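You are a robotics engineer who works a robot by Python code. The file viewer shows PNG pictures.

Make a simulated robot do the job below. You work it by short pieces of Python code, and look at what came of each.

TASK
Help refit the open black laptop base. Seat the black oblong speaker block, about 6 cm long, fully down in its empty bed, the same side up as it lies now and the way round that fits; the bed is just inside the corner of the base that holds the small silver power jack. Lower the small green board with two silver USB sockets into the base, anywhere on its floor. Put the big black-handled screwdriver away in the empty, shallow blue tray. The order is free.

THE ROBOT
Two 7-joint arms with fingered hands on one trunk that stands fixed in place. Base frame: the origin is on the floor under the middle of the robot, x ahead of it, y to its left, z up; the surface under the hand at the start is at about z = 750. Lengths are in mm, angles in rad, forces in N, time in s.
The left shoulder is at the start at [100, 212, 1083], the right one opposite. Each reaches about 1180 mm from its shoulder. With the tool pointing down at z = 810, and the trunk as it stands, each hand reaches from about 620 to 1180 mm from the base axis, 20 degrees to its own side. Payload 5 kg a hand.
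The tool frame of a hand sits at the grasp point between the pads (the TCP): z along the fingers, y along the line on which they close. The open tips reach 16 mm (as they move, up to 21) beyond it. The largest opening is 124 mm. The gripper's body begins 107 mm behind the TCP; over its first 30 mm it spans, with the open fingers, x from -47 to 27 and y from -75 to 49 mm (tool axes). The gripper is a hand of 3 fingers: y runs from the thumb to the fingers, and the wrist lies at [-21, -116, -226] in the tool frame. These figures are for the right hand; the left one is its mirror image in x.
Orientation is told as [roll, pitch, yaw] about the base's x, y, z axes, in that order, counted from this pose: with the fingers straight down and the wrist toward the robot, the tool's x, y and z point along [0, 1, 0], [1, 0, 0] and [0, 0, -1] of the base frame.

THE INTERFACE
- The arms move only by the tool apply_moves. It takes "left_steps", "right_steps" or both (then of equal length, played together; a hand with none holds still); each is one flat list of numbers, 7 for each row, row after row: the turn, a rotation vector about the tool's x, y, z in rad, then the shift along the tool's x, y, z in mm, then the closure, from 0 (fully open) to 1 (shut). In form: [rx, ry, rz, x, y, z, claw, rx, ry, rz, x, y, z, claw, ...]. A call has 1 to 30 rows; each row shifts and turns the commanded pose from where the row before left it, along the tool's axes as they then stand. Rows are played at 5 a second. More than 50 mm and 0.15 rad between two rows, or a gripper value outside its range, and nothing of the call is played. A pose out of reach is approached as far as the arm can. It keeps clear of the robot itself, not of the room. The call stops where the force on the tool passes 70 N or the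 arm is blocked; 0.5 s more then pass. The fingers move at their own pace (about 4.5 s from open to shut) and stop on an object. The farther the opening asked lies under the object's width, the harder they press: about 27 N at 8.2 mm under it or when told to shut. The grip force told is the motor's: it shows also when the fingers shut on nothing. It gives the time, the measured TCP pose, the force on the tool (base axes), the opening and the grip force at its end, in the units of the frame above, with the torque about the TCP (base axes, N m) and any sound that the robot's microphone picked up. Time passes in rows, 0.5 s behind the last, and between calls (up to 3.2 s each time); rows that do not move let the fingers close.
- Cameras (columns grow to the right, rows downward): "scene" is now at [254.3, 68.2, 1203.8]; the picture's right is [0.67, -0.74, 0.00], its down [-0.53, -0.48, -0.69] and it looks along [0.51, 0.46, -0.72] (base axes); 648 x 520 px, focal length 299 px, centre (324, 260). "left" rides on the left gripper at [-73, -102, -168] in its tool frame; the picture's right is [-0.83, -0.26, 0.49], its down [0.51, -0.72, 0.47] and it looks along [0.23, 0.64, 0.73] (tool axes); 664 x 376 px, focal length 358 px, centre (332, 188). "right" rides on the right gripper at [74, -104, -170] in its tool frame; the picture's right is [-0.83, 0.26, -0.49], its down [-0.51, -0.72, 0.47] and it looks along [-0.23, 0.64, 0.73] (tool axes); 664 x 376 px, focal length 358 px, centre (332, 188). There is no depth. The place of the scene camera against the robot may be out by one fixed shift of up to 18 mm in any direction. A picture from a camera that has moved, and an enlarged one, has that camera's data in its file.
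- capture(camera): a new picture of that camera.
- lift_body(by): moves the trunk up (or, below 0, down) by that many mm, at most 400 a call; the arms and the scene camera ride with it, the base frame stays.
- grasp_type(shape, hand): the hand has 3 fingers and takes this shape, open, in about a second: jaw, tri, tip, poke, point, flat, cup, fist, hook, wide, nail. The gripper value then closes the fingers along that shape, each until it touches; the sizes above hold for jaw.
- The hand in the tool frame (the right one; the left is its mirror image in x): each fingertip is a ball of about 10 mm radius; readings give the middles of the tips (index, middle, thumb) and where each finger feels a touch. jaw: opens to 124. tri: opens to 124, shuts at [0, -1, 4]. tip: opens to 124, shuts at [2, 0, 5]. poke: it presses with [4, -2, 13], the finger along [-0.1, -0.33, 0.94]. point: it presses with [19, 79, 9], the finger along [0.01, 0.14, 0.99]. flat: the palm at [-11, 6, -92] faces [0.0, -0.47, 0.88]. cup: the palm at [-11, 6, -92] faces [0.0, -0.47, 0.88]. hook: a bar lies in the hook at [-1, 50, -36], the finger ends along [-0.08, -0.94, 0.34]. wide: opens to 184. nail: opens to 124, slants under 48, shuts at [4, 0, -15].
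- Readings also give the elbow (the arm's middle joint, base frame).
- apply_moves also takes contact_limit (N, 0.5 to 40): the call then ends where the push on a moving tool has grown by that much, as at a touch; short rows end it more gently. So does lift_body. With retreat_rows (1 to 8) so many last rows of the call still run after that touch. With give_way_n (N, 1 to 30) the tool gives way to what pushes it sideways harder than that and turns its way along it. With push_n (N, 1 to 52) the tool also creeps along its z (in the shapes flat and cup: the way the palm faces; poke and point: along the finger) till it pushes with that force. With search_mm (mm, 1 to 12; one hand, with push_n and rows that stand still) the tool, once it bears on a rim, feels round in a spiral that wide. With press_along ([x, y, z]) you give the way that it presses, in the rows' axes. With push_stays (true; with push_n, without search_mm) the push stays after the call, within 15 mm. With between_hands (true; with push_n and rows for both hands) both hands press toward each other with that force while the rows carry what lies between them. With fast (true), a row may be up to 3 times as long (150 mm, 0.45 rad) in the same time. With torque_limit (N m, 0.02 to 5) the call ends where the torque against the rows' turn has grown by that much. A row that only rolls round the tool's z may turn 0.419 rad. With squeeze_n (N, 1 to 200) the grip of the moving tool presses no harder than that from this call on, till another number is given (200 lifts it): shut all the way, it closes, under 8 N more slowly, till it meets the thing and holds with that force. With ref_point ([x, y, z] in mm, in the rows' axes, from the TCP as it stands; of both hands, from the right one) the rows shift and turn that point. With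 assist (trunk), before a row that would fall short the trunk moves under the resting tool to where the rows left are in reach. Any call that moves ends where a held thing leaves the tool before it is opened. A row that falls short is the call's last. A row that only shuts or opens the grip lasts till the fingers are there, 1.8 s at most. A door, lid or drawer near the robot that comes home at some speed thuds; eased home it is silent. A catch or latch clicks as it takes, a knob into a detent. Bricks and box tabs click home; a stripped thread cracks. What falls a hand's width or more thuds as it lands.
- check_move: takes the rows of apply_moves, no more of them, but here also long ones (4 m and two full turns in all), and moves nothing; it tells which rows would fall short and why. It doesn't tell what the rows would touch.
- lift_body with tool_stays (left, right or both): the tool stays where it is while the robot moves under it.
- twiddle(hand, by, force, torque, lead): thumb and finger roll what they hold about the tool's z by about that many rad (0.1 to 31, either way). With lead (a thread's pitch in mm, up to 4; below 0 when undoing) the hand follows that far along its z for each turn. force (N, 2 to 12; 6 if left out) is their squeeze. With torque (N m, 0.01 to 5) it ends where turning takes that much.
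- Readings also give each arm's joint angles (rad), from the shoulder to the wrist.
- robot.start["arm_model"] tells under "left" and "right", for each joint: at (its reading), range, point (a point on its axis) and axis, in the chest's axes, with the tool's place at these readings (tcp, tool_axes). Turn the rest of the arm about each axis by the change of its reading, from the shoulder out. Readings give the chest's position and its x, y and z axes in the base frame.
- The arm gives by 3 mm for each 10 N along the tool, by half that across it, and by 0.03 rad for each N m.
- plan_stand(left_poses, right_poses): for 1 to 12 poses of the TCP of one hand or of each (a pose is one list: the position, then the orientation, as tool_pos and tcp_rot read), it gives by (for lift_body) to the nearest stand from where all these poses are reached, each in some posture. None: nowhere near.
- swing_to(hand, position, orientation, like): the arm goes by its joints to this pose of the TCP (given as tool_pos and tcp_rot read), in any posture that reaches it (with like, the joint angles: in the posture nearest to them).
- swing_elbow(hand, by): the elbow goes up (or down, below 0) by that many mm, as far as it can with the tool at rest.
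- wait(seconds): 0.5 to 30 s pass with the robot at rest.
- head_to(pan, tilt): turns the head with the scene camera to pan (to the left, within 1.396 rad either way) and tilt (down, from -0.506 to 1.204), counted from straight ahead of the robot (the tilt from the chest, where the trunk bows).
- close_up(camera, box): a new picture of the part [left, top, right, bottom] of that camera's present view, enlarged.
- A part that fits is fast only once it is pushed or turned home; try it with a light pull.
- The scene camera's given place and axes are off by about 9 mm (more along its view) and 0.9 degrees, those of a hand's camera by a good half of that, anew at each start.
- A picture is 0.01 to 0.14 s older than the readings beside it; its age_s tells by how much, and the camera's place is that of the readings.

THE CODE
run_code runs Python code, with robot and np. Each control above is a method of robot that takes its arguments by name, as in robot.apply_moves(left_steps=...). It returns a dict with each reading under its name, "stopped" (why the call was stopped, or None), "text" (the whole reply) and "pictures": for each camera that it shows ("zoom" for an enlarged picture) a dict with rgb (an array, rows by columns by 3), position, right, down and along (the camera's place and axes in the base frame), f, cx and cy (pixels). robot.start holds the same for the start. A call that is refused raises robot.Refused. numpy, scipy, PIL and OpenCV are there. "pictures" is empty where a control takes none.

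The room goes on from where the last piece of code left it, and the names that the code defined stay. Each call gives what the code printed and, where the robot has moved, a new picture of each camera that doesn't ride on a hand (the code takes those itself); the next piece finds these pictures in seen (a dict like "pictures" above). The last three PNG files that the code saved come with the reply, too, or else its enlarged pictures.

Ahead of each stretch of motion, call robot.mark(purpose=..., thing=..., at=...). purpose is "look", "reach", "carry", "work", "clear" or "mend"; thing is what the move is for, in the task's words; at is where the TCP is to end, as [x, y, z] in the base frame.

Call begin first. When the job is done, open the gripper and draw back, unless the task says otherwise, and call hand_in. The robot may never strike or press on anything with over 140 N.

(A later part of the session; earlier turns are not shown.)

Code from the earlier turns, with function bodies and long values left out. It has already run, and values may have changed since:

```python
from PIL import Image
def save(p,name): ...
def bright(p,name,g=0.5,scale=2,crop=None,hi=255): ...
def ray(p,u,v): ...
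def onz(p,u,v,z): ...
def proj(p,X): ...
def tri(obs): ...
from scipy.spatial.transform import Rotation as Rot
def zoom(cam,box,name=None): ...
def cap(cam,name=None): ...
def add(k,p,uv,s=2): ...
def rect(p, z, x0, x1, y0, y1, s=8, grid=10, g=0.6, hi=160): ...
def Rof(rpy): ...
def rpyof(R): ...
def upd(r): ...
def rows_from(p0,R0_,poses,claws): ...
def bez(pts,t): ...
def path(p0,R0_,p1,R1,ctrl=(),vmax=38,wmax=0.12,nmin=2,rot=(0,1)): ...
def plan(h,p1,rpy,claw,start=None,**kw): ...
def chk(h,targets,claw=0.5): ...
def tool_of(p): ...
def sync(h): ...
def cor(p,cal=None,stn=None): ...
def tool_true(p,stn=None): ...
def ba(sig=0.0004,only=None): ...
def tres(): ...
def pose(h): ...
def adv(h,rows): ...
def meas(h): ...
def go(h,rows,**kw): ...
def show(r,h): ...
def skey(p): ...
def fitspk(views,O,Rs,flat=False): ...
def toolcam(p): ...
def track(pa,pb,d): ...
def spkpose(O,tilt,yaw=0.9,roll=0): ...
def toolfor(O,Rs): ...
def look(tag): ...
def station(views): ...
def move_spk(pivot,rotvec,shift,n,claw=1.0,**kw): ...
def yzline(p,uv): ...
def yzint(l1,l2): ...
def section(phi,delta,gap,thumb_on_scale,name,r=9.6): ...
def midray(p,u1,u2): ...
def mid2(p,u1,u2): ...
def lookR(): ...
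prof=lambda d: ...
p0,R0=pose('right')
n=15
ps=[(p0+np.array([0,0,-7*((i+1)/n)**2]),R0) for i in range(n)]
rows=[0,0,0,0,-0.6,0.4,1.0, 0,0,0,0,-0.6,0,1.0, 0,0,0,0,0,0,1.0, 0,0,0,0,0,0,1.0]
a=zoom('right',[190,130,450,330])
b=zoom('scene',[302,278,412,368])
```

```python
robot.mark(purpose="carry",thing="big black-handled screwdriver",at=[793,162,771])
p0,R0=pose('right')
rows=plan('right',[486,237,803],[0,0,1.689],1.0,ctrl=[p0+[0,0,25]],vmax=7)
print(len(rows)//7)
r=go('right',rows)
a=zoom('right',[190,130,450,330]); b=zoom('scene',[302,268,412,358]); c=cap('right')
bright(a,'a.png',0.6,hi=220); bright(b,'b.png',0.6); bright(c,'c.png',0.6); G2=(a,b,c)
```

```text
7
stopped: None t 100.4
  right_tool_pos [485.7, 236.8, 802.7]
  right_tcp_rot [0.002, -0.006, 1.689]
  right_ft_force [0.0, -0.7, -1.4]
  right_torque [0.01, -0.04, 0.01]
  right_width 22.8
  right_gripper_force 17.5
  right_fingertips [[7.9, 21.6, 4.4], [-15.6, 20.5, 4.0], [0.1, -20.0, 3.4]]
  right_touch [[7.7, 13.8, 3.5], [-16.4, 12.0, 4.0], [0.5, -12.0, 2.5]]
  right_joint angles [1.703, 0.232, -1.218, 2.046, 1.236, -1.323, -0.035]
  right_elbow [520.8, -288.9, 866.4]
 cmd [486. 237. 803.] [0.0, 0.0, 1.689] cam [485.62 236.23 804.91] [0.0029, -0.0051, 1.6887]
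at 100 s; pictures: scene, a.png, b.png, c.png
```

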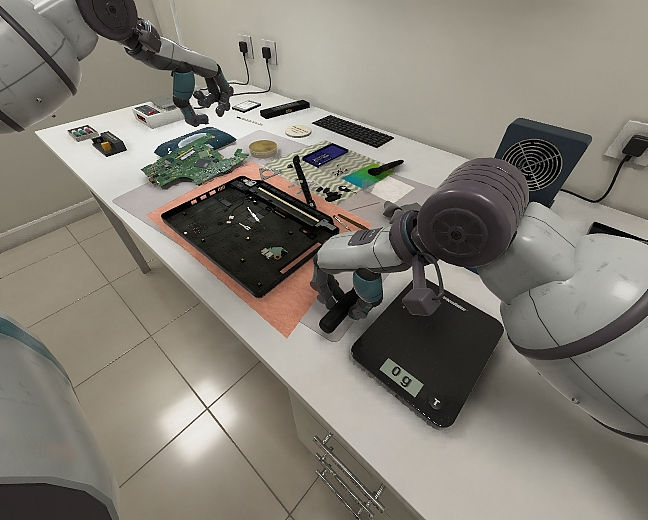

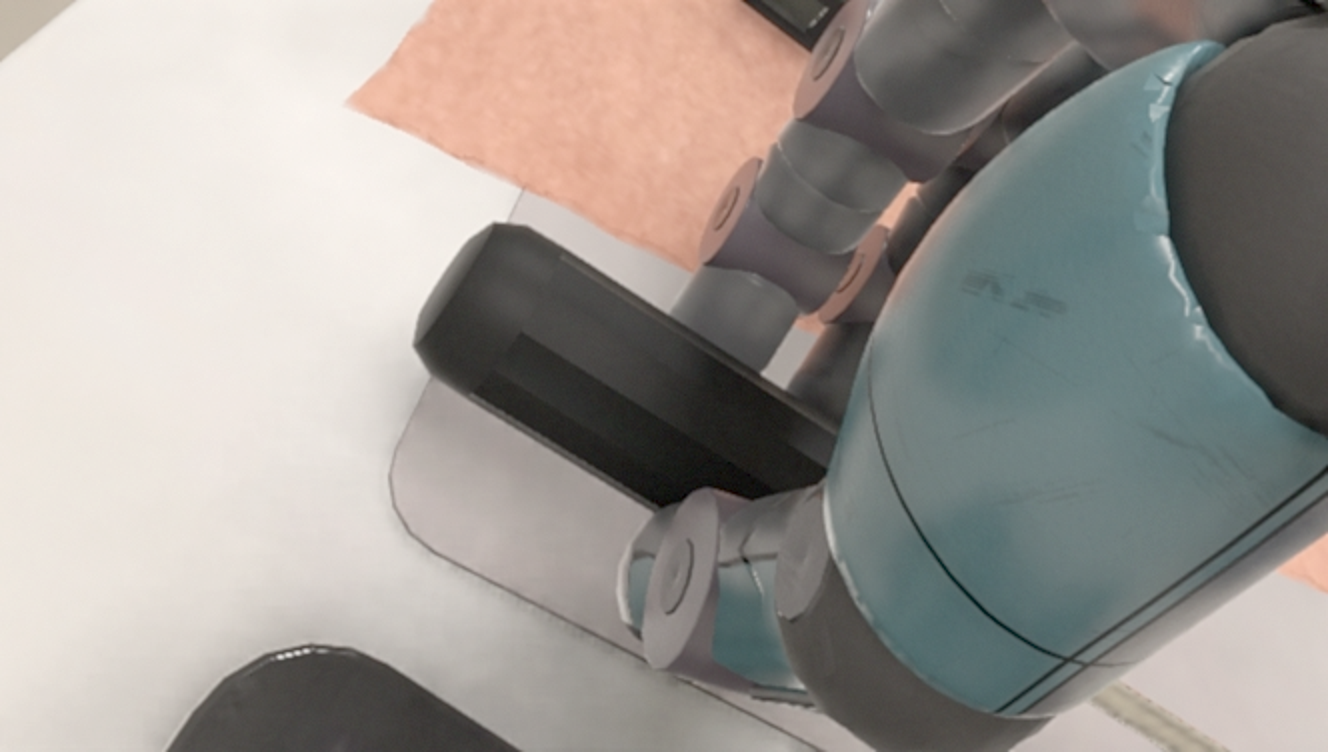

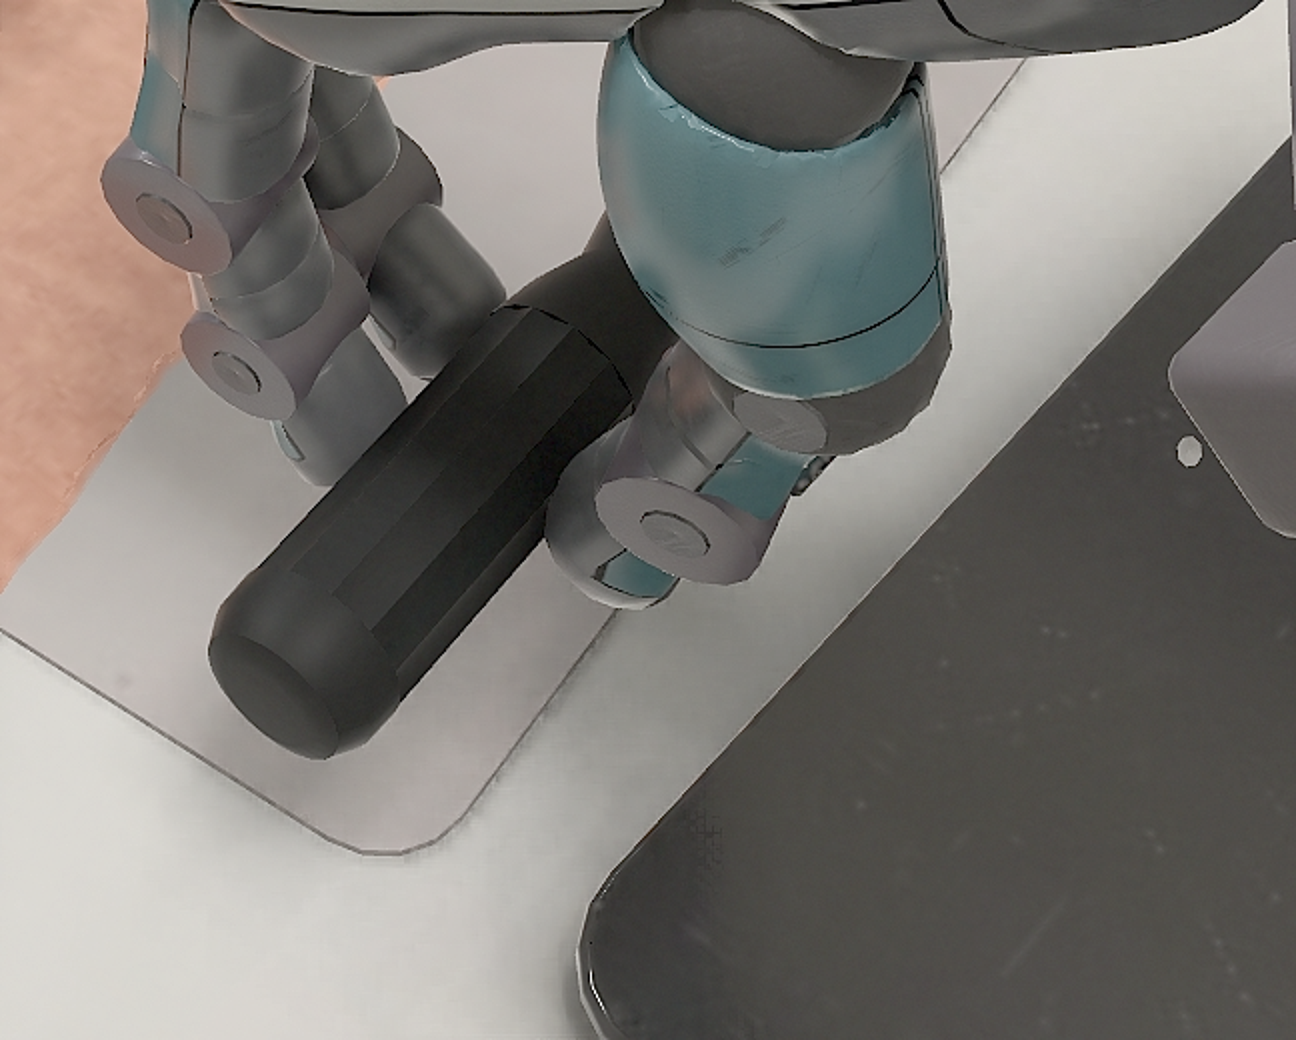

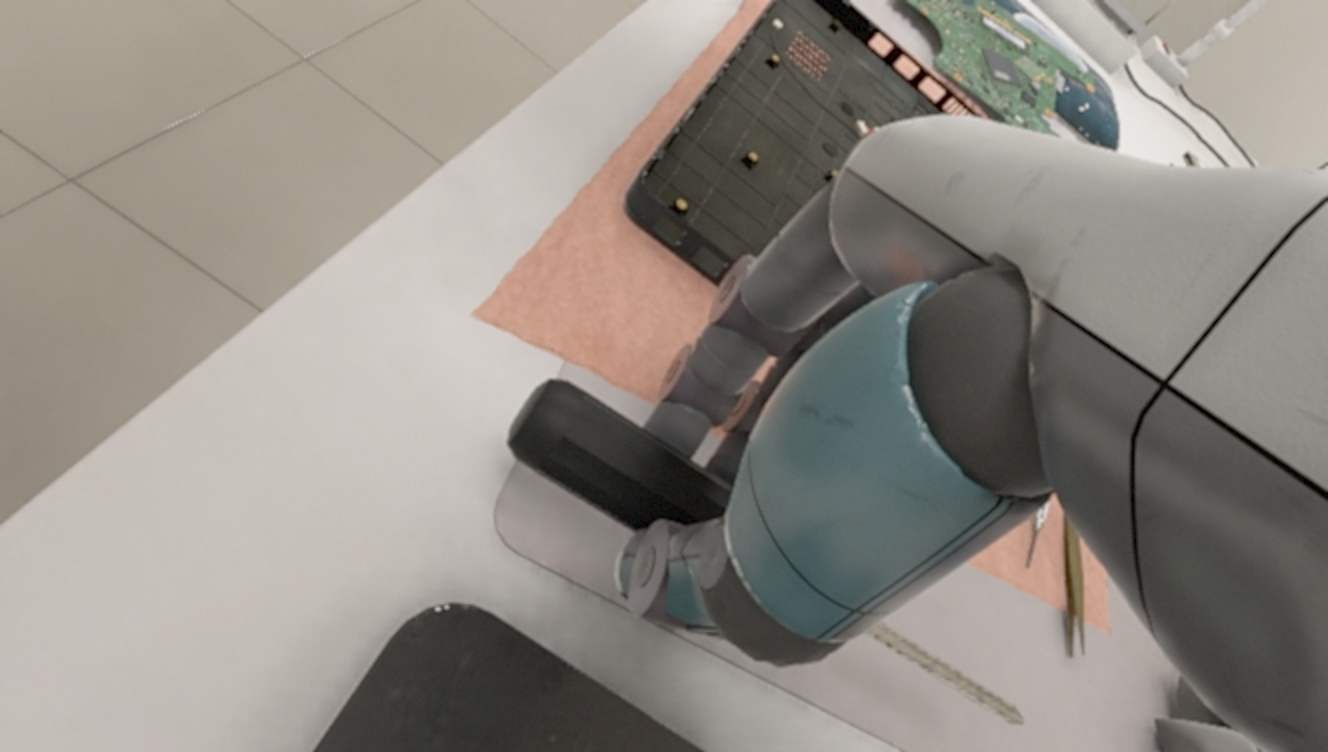

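```python
a,b,c=G2
tp,TR=tool_of(c); tpa,TRa=tool_of(a)
zc=tp[2]-3.0
tip=onz(cor(c),1023/2,722/2,zc); print('tip tool',TR.T@(tip-tp))
b1=onz(cor(a),495/2,224/2,tpa[2]-3); b2=onz(cor(a),414/2,343/2,tpa[2]-3); print('butt',TRa.T@(b1-tpa),TRa.T@(b2-tpa),TRa.T@((b1+b2)/2-tpa))
for (u,v) in [(560,252),(760,378),(470,395),(650,506),(1110,697),(1185,745)]:
    print((u,v),TRa.T@(onz(cor(a),u/2,v/2,tpa[2]-3)-tpa))
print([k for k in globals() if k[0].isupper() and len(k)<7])
s0=robot.start['pictures']['scene']; s0['cam']='scene'
Image.fromarray(rect(s0,760,420,1000,-50,400,s=1.7,grid=50,g=0.8,hi=255)).save('a.png')
```

```text
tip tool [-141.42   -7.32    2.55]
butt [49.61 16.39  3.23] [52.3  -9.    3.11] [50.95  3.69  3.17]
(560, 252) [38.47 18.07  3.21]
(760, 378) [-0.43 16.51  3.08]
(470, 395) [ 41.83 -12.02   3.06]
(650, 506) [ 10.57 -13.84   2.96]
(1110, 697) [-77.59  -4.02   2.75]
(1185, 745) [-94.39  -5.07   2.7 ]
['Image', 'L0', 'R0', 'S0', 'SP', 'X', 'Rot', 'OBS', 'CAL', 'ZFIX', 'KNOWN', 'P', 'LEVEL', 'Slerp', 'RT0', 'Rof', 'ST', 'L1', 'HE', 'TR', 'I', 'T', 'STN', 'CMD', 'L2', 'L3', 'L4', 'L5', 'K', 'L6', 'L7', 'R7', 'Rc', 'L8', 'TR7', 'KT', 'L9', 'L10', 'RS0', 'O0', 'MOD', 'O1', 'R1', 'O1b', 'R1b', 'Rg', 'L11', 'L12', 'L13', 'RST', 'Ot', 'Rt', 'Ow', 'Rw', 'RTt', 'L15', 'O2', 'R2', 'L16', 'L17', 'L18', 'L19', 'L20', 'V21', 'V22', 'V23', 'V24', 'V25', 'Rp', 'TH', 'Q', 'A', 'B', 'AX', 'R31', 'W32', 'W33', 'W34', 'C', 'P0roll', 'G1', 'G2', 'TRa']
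at 100 s; pictures: a.png
```

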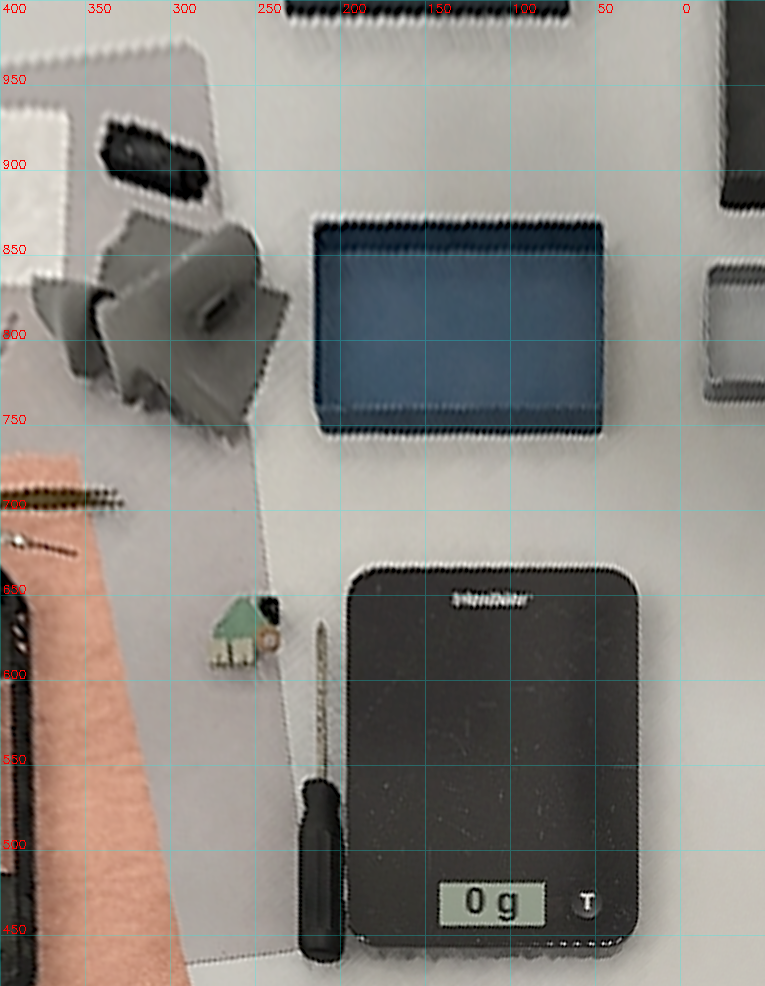

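```python
rows=plan('right',[795.5,160,800],[0,0,0.616],1.0,ctrl=[[540,225,835],[780,162,840]],vmax=28,wmax=0.1,rot=(0,0.95))
print(len(rows)//7)
ck=robot.check_move(right_steps=rows); print(ck['text'][:400])
if 'short' not in ck['text'].split('\n')[0] or 'no row' in ck['text'] or 'all' in ck['text'][:80]:
    r=go('right',rows)
    c=cap('right'); a=zoom('right',[190,130,450,330]); b=zoom('scene',[405,190,545,300])
    bright(c,'a.png',0.6); bright(a,'b.png',0.6,hi=220); bright(b,'c.png',0.7); G3=(a,b,c)
```

```text
18
every row is in reach
right fingertips at the last pose, as now bent (base frame): [[808.0, 179.0, 794.0], [821.0, 159.0, 794.0], [779.0, 149.0, 795.0]]
stopped: None t 104.4
  right_tool_pos [794.9, 159.7, 797.0]
  right_tcp_rot [0.005, -0.002, 0.616]
  right_ft_force [0.4, 0.5, -1.5]
  right_torque [0.0, -0.01, -0.01]
  right_width 22.0
  right_gripper_force 17.9
  right_fingertips [[7.3, 20.3, 4.0], [-15.6, 20.5, 4.0], [0.1, -20.0, 3.4]]
  right_touch [[7.7, 13.4, 4.0], [-15.0, 12.2, 3.9], [0.2, -12.0, 3.9]]
  right_joint angles [1.756, 0.269, -1.115, 1.641, 0.796, -1.347, 0.565]
  right_elbow [529.2, -306.0, 893.4]
 cmd [795.5 160.  800. ] [0.0, 0.0, 0.616] cam [793.92 160.47 798.34] [0.0045, 0.0003, 0.6172]
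at 104 s; pictures: scene, a.png, b.png, c.png
```

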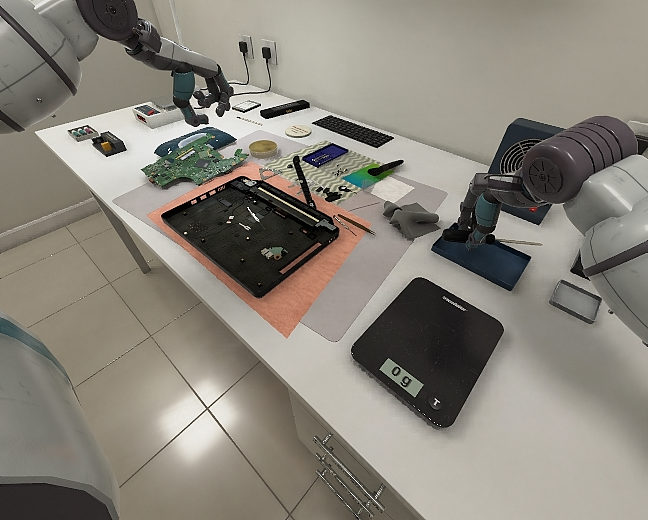

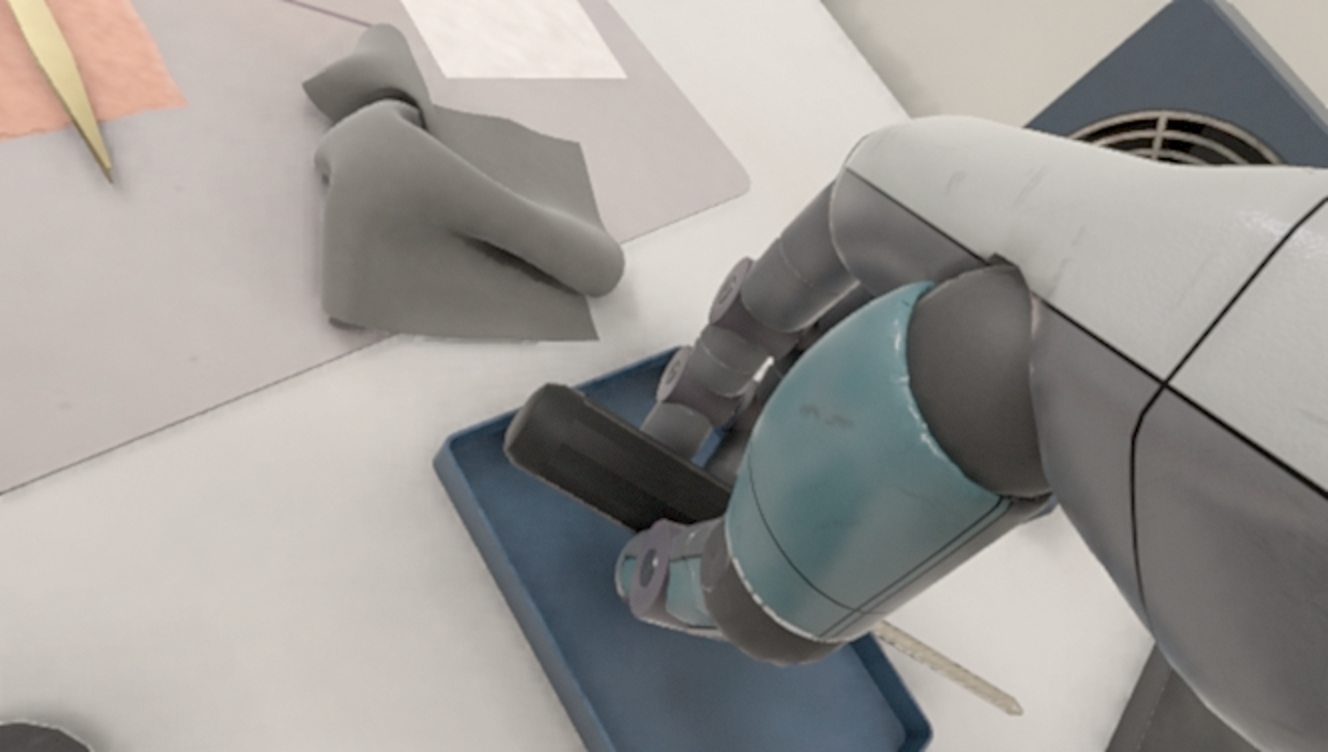

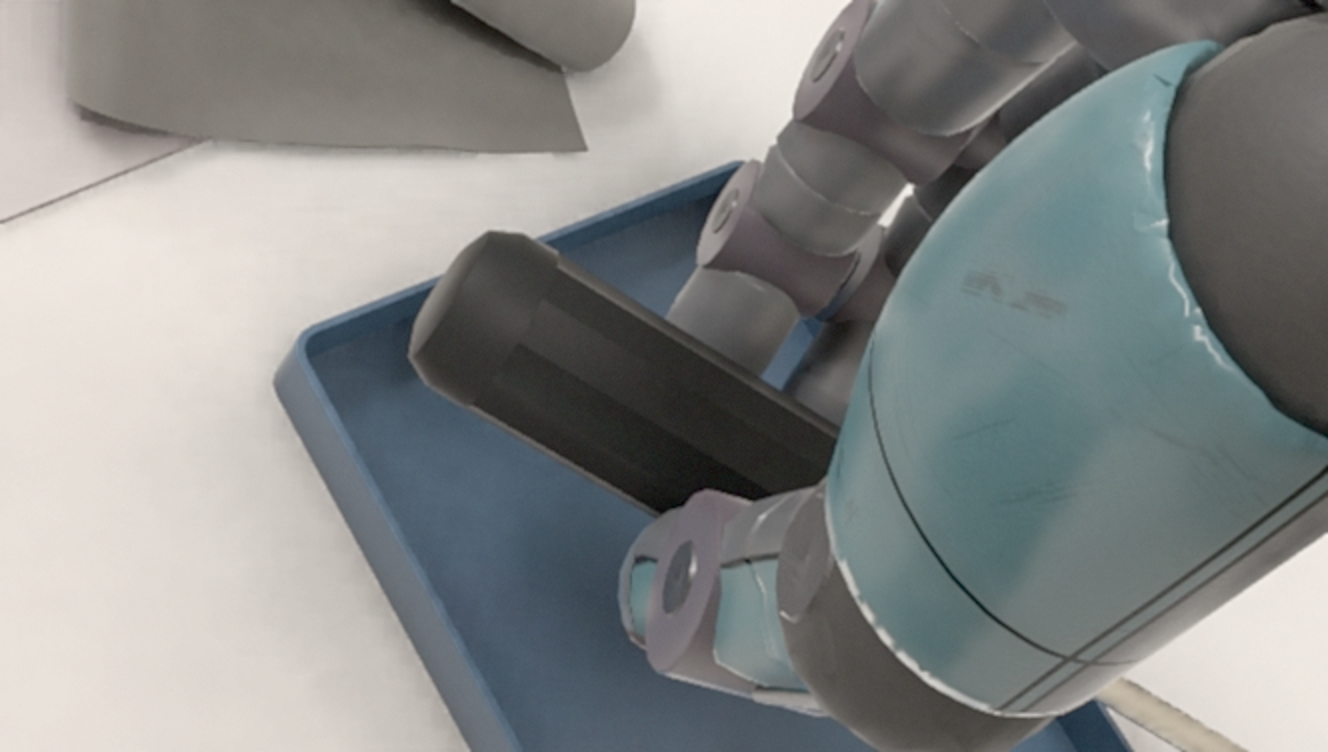

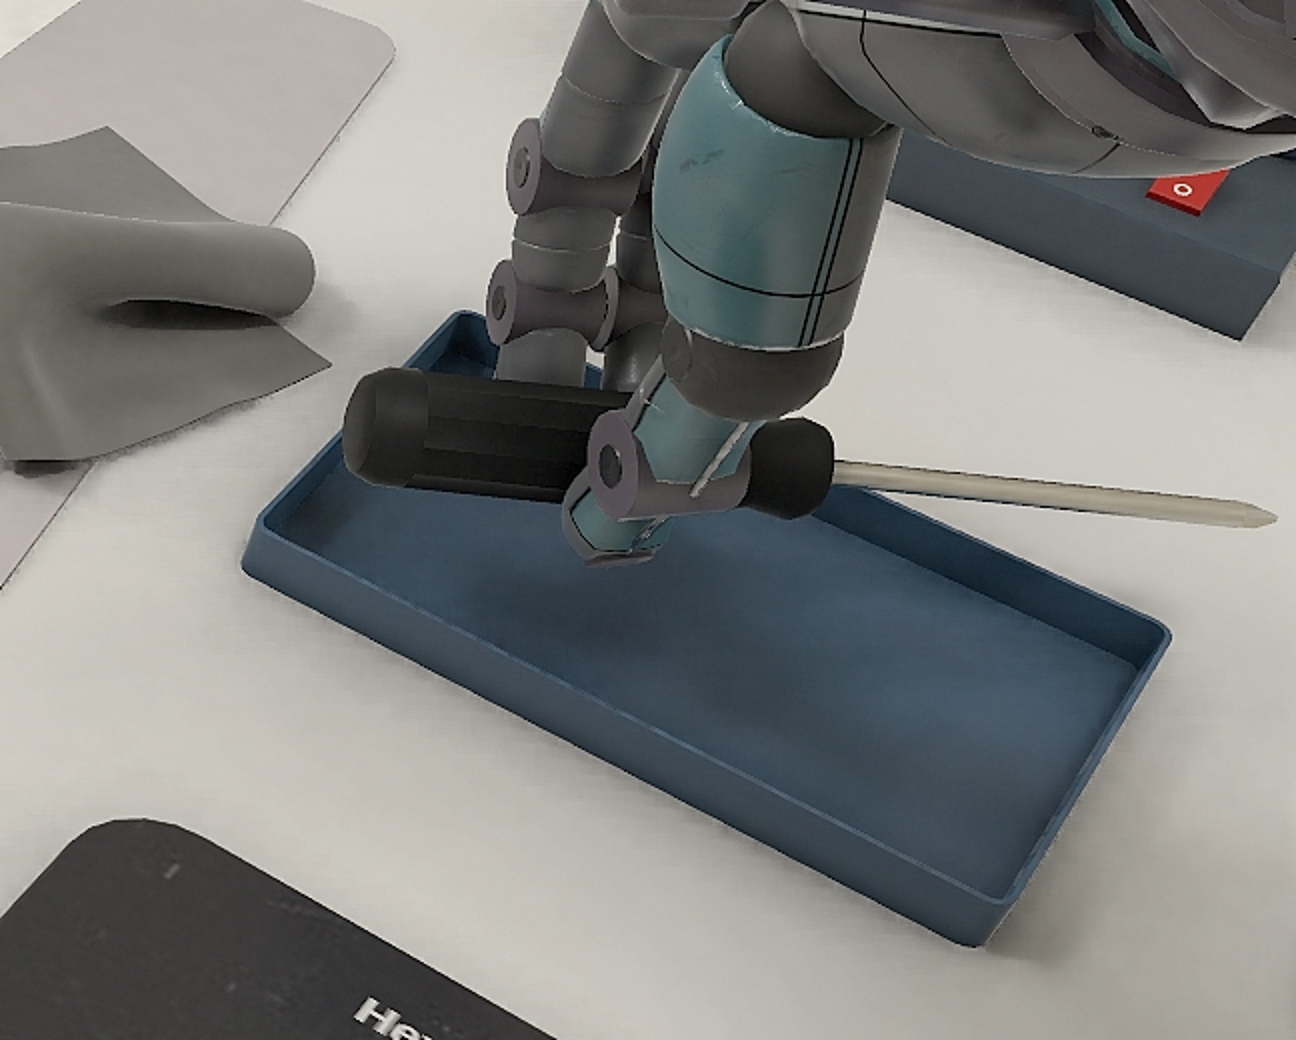

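```python
a,b,c=G3
ca,cb,cc=cor(a),cor(b),cor(c)
print('tip',tri([(cc,1022/2,713/2),(cb,1278/2,519/2)]))
print('NL rim',tri([(ca,304/2,337/2),(cb,262/2,519/2)]))
print('FR rim',tri([(cc,930/2,737/2),(cb,1170/2,635/2)]))
print('FL rim',tri([(ca,741/2,162/2),(cb,463/2,312/2)]))
print('NL foot',tri([(ca,274/2,383/2),(cb,241/2,570/2)]))
print('butt',tri([(ca,448/2,293/2),(cb,362/2,428/2)]))
ims=[rect(c,766,740,890,20,230,s=3.5,hi=220),rect(b,766,740,890,20,230,s=3.5,hi=220),rect(c,794.5,740,890,20,230,s=3.5,hi=220),rect(b,794.5,740,890,20,230,s=3.5,hi=220)]
Image.fromarray(np.vstack([np.hstack(ims[:2]),np.hstack(ims[2:])])).save('a.png')
```

```text
tip (array([874.07,  41.59, 793.63]), [0.17, 0.17])
NL rim (array([754.77, 212.58, 768.01]), [0.15, 0.15])
FR rim (array([858.7 ,  46.23, 765.96]), [0.43, 0.43])
FL rim (array([855.71, 212.17, 769.41]), [0.55, 0.55])
NL foot (array([753.31, 212.14, 752.57]), [0.4, 0.4])
butt (array([764.97, 202.14, 795.71]), [0.67, 0.67])
at 104 s; pictures: a.png
```

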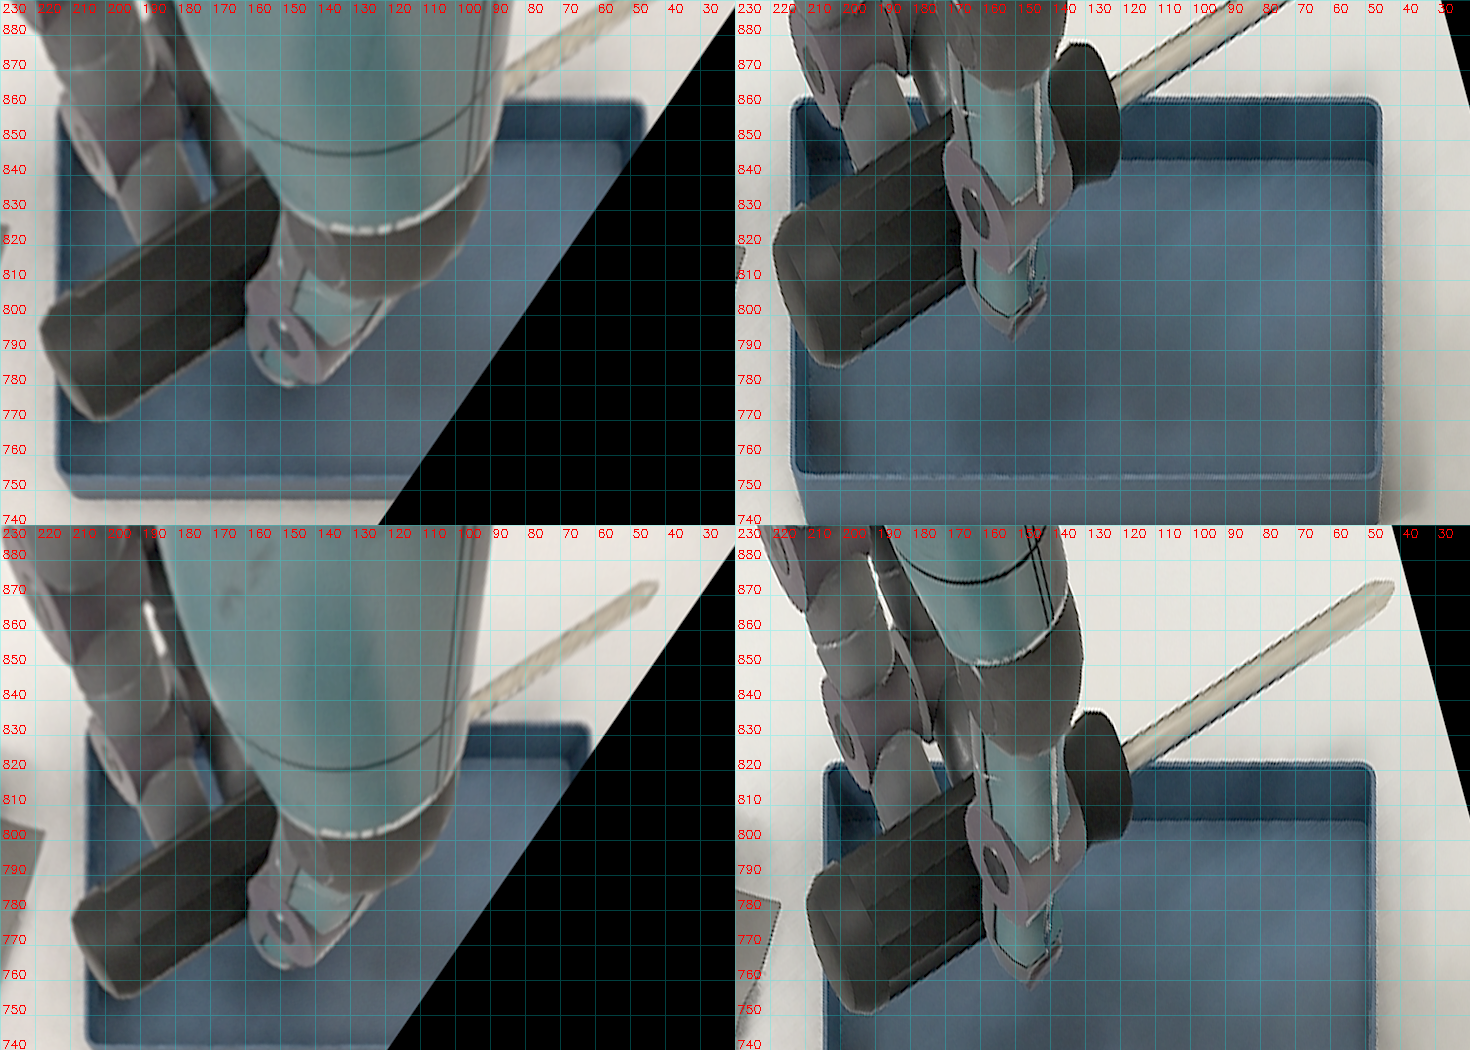

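```python
p0,R0=pose('right')
R1=Rof([0,0,0.5525])@Rot.from_rotvec([0,-0.02,0]).as_matrix()
ps=path(p0,R0,[795.4,159.1,771.5],R1,ctrl=[[795.4,159.1,795]],vmax=4.6,wmax=0.03,rot=(0,0.55))
rows=rows_from(p0,R0,ps,[1.0]*len(ps)); print(len(ps))
r=go('right',rows,contact_limit=3)
c=cap('right'); a=zoom('right',[190,130,450,330]); b=zoom('scene',[415,205,545,305])
bright(c,'a.png',0.6); bright(a,'b.png',0.6,hi=220); bright(b,'c.png',0.7); G4=(a,b,c)
```

```text
9
stopped: None t 106.5
  right_tool_pos [796.6, 159.2, 769.1]
  right_tcp_rot [-0.011, -0.004, 0.555]
  right_ft_force [0.3, -0.1, -0.7]
  right_torque [0.0, 0.01, 0.0]
  right_width 22.0
  right_gripper_force 17.5
  right_fingertips [[7.3, 20.3, 4.0], [-15.6, 20.5, 4.0], [0.1, -20.0, 3.4]]
  right_touch [[8.0, 12.1, 4.2], [-14.5, 13.7, 3.7], [-0.4, -11.8, 2.9]]
  right_joint angles [1.737, 0.267, -1.15, 1.641, 0.726, -1.342, 0.639]
  right_elbow [527.4, -306.7, 883.4]
 cmd [795.4 159.1 771.5] [-0.02, 0.0, 0.5525] cam [797.01 158.86 770.38] [-0.0131, -0.003, 0.5533]
at 107 s; pictures: scene, a.png, b.png, c.png
```

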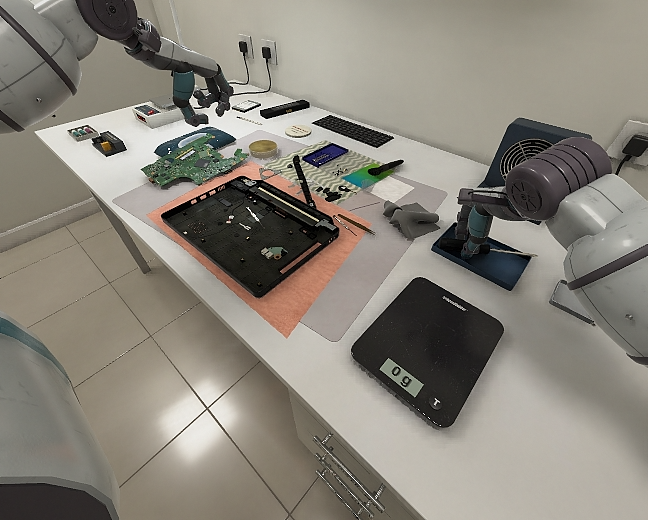

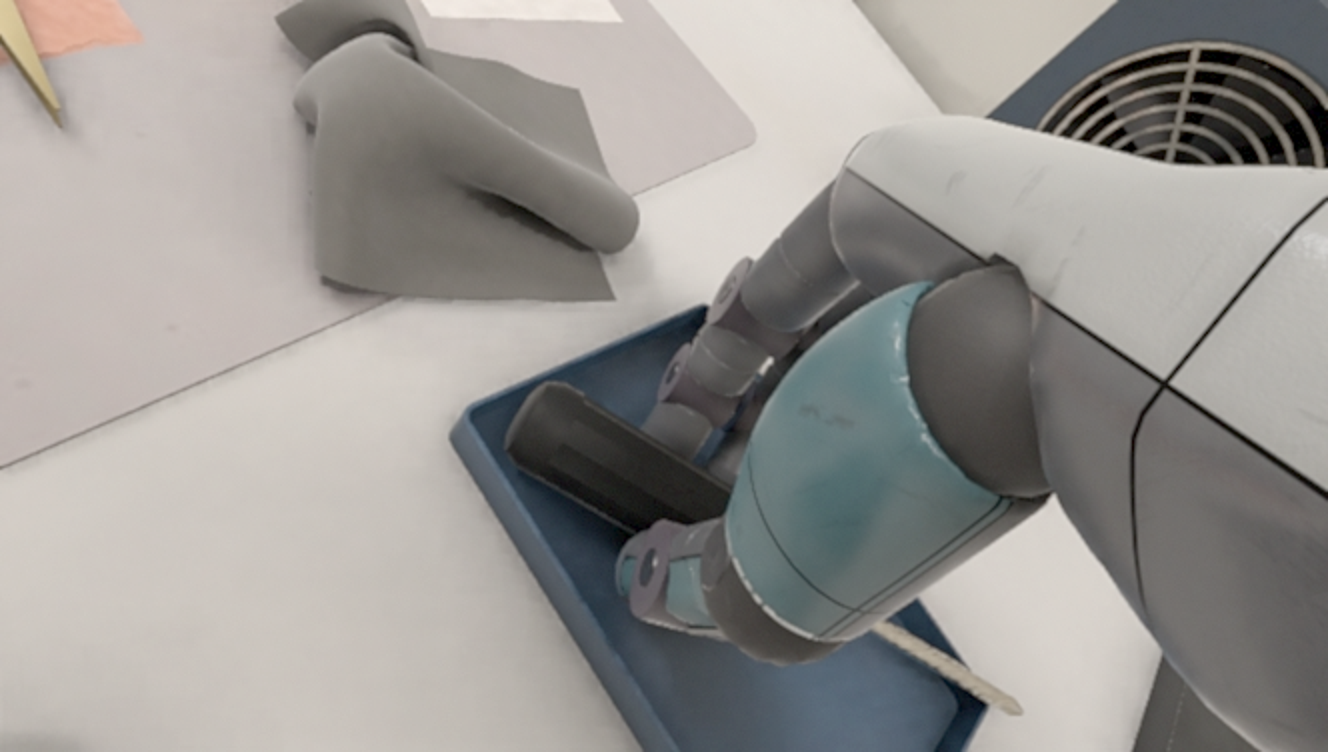

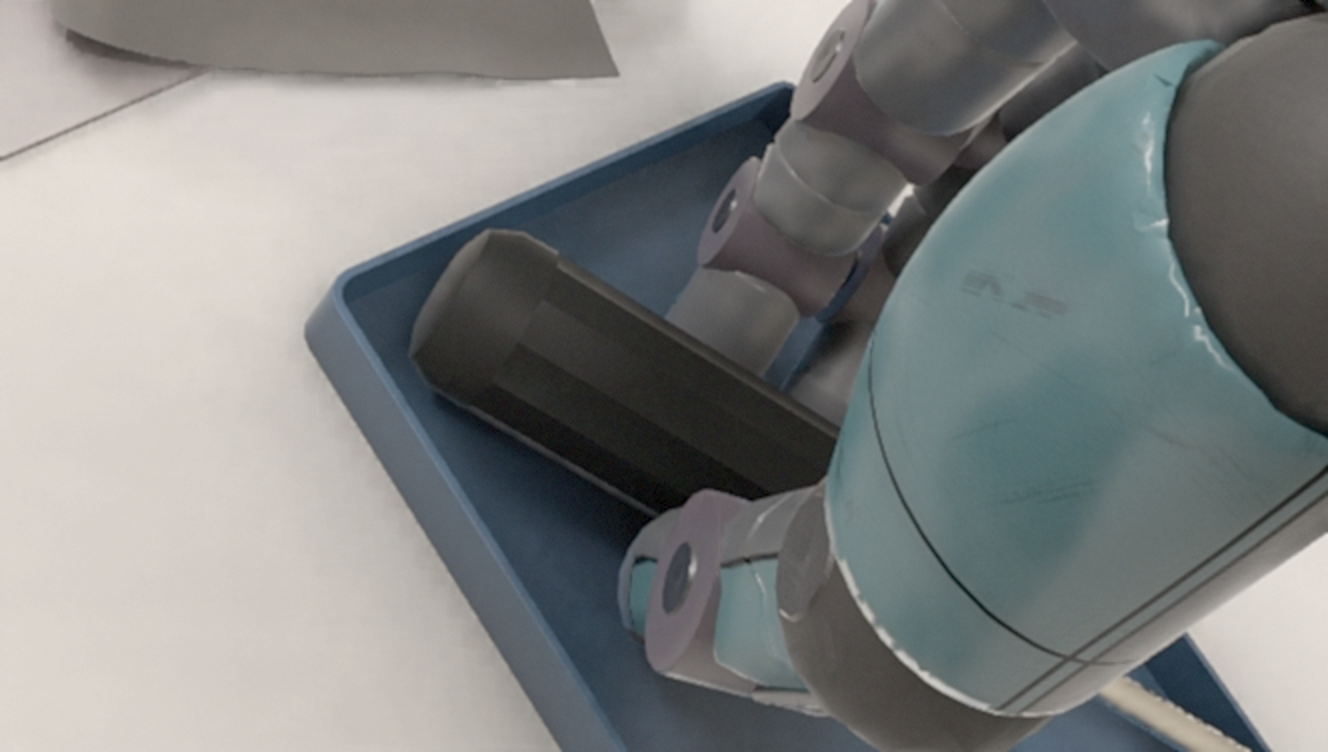

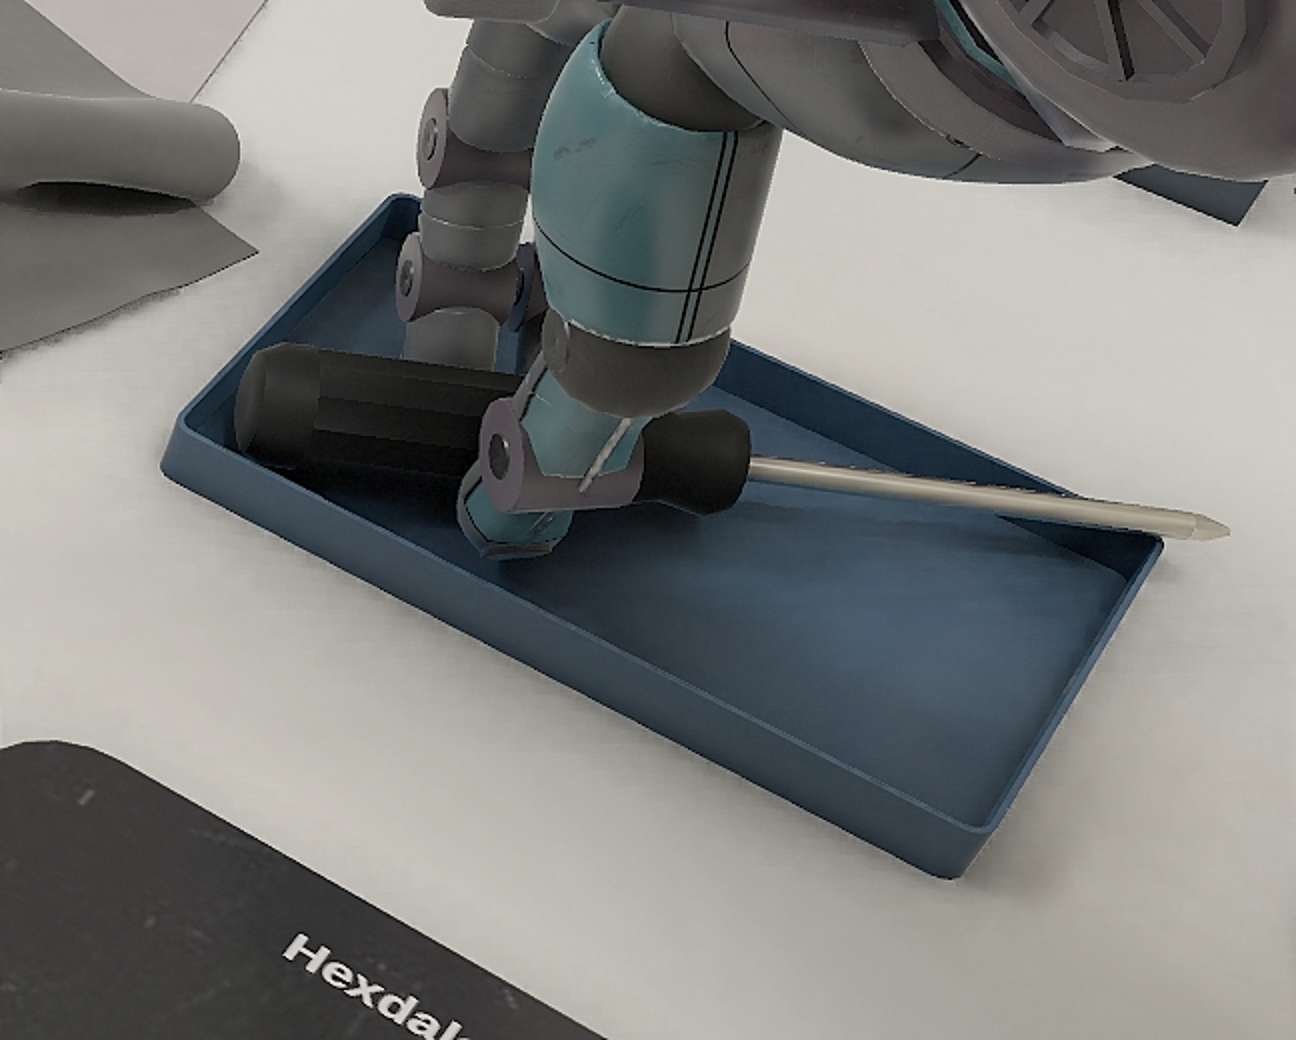

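```python
a,b,c=G4
ims=[rect(a,766.3,745,815,135,220,s=8,hi=200),rect(b,766.3,745,815,135,220,s=8,hi=200)]
ims2=[rect(c,767,820,880,25,110,s=8,hi=220),rect(b,767,820,880,25,110,s=8,hi=220)]
Image.fromarray(np.vstack([np.hstack(ims),np.hstack(ims2)])).save('a.png')
print('tip',tri([(cor(c),1022/2,713/2),(cor(b),1230/2,531/2)]))
```

```text
tip (array([866.44,  36.96, 770.4 ]), [0.05, 0.05])
at 107 s; pictures: a.png
```

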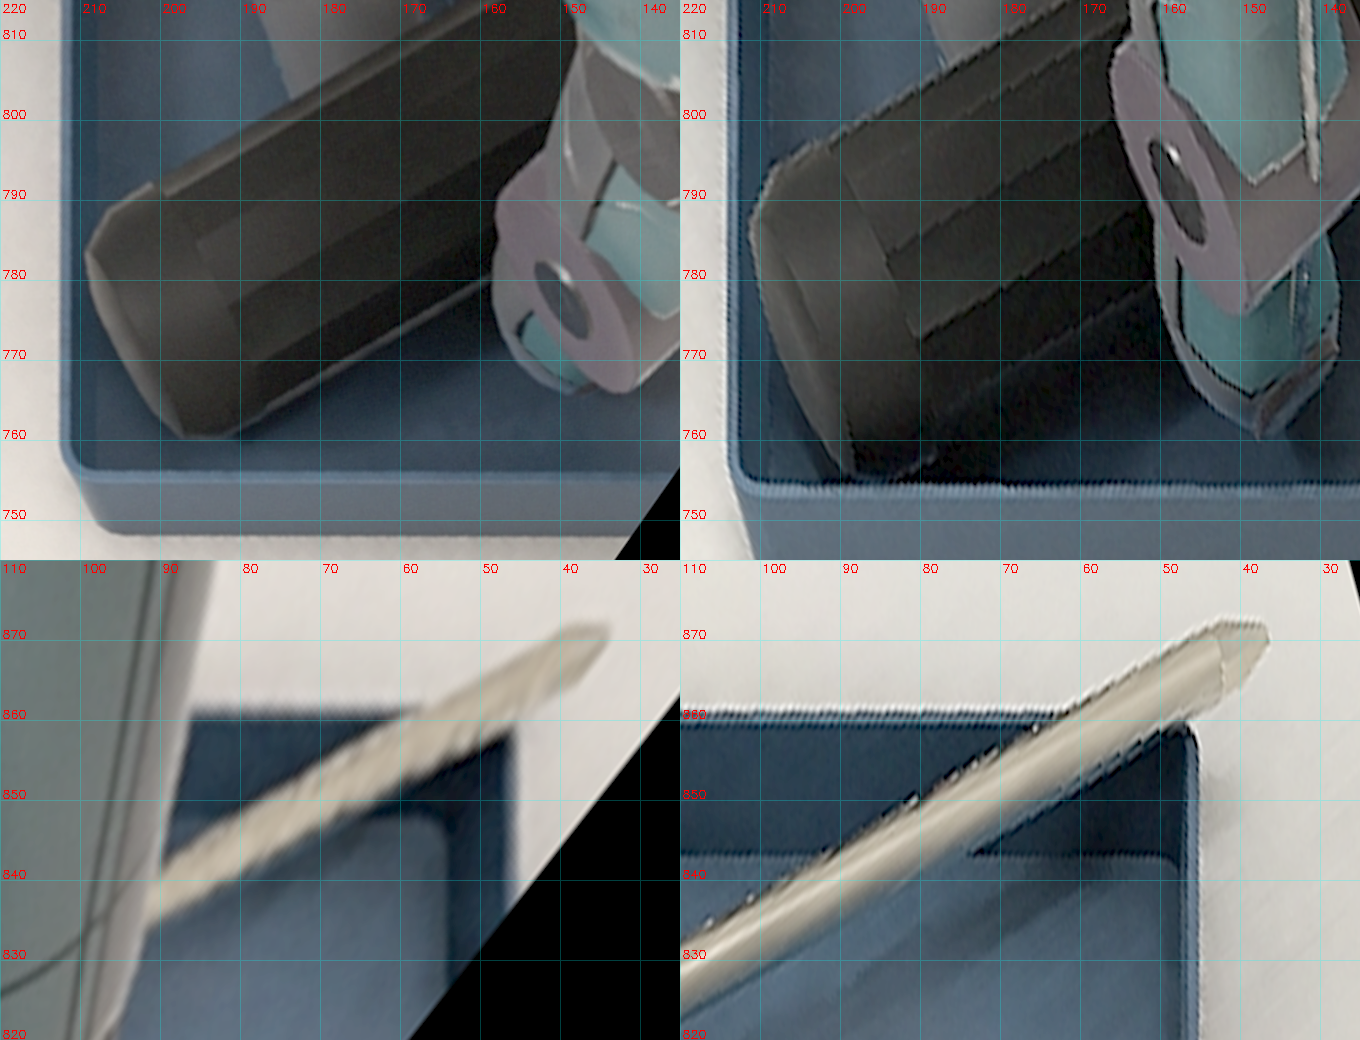

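```python
p0,R0=pose('right')
ps=[(p0+np.array([-2.7,1.0,-1.2])*f,R0) for f in (0.35,0.7,1,1,1)]
r=go('right',rows_from(p0,R0,ps,[1.0]*len(ps)),contact_limit=3)
c=cap('right'); a=zoom('right',[190,130,450,330]); b=zoom('scene',[415,205,545,305])
bright(a,'b.png',0.6,hi=220); bright(b,'c.png',0.7); G5=(a,b,c)
```

```text
stopped: None t 107.7
  right_tool_pos [794.1, 160.6, 768.8]
  right_tcp_rot [-0.011, -0.004, 0.555]
  right_ft_force [0.6, -0.3, -0.4]
  right_mean force [-0.45, -0.09, -0.64]
  right_torque [-0.01, 0.0, 0.02]
  right_width 22.0
  right_gripper_force 18.2
  right_fingertips [[7.3, 20.3, 4.0], [-15.6, 20.5, 4.0], [0.1, -20.0, 3.4]]
  right_touch [[8.0, 12.7, 3.9], [-15.3, 13.3, 4.6], [-0.1, -11.9, 2.5]]
  right_joint angles [1.733, 0.267, -1.15, 1.646, 0.723, -1.344, 0.642]
  right_elbow [526.8, -305.0, 882.7]
 cmd [792.7 160.1 770.3] [-0.02, 0.0, 0.5525] cam [793.5  160.96 769.09] [-0.0122, -0.0027, 0.5541]
at 108 s; pictures: scene, b.png, c.png
```

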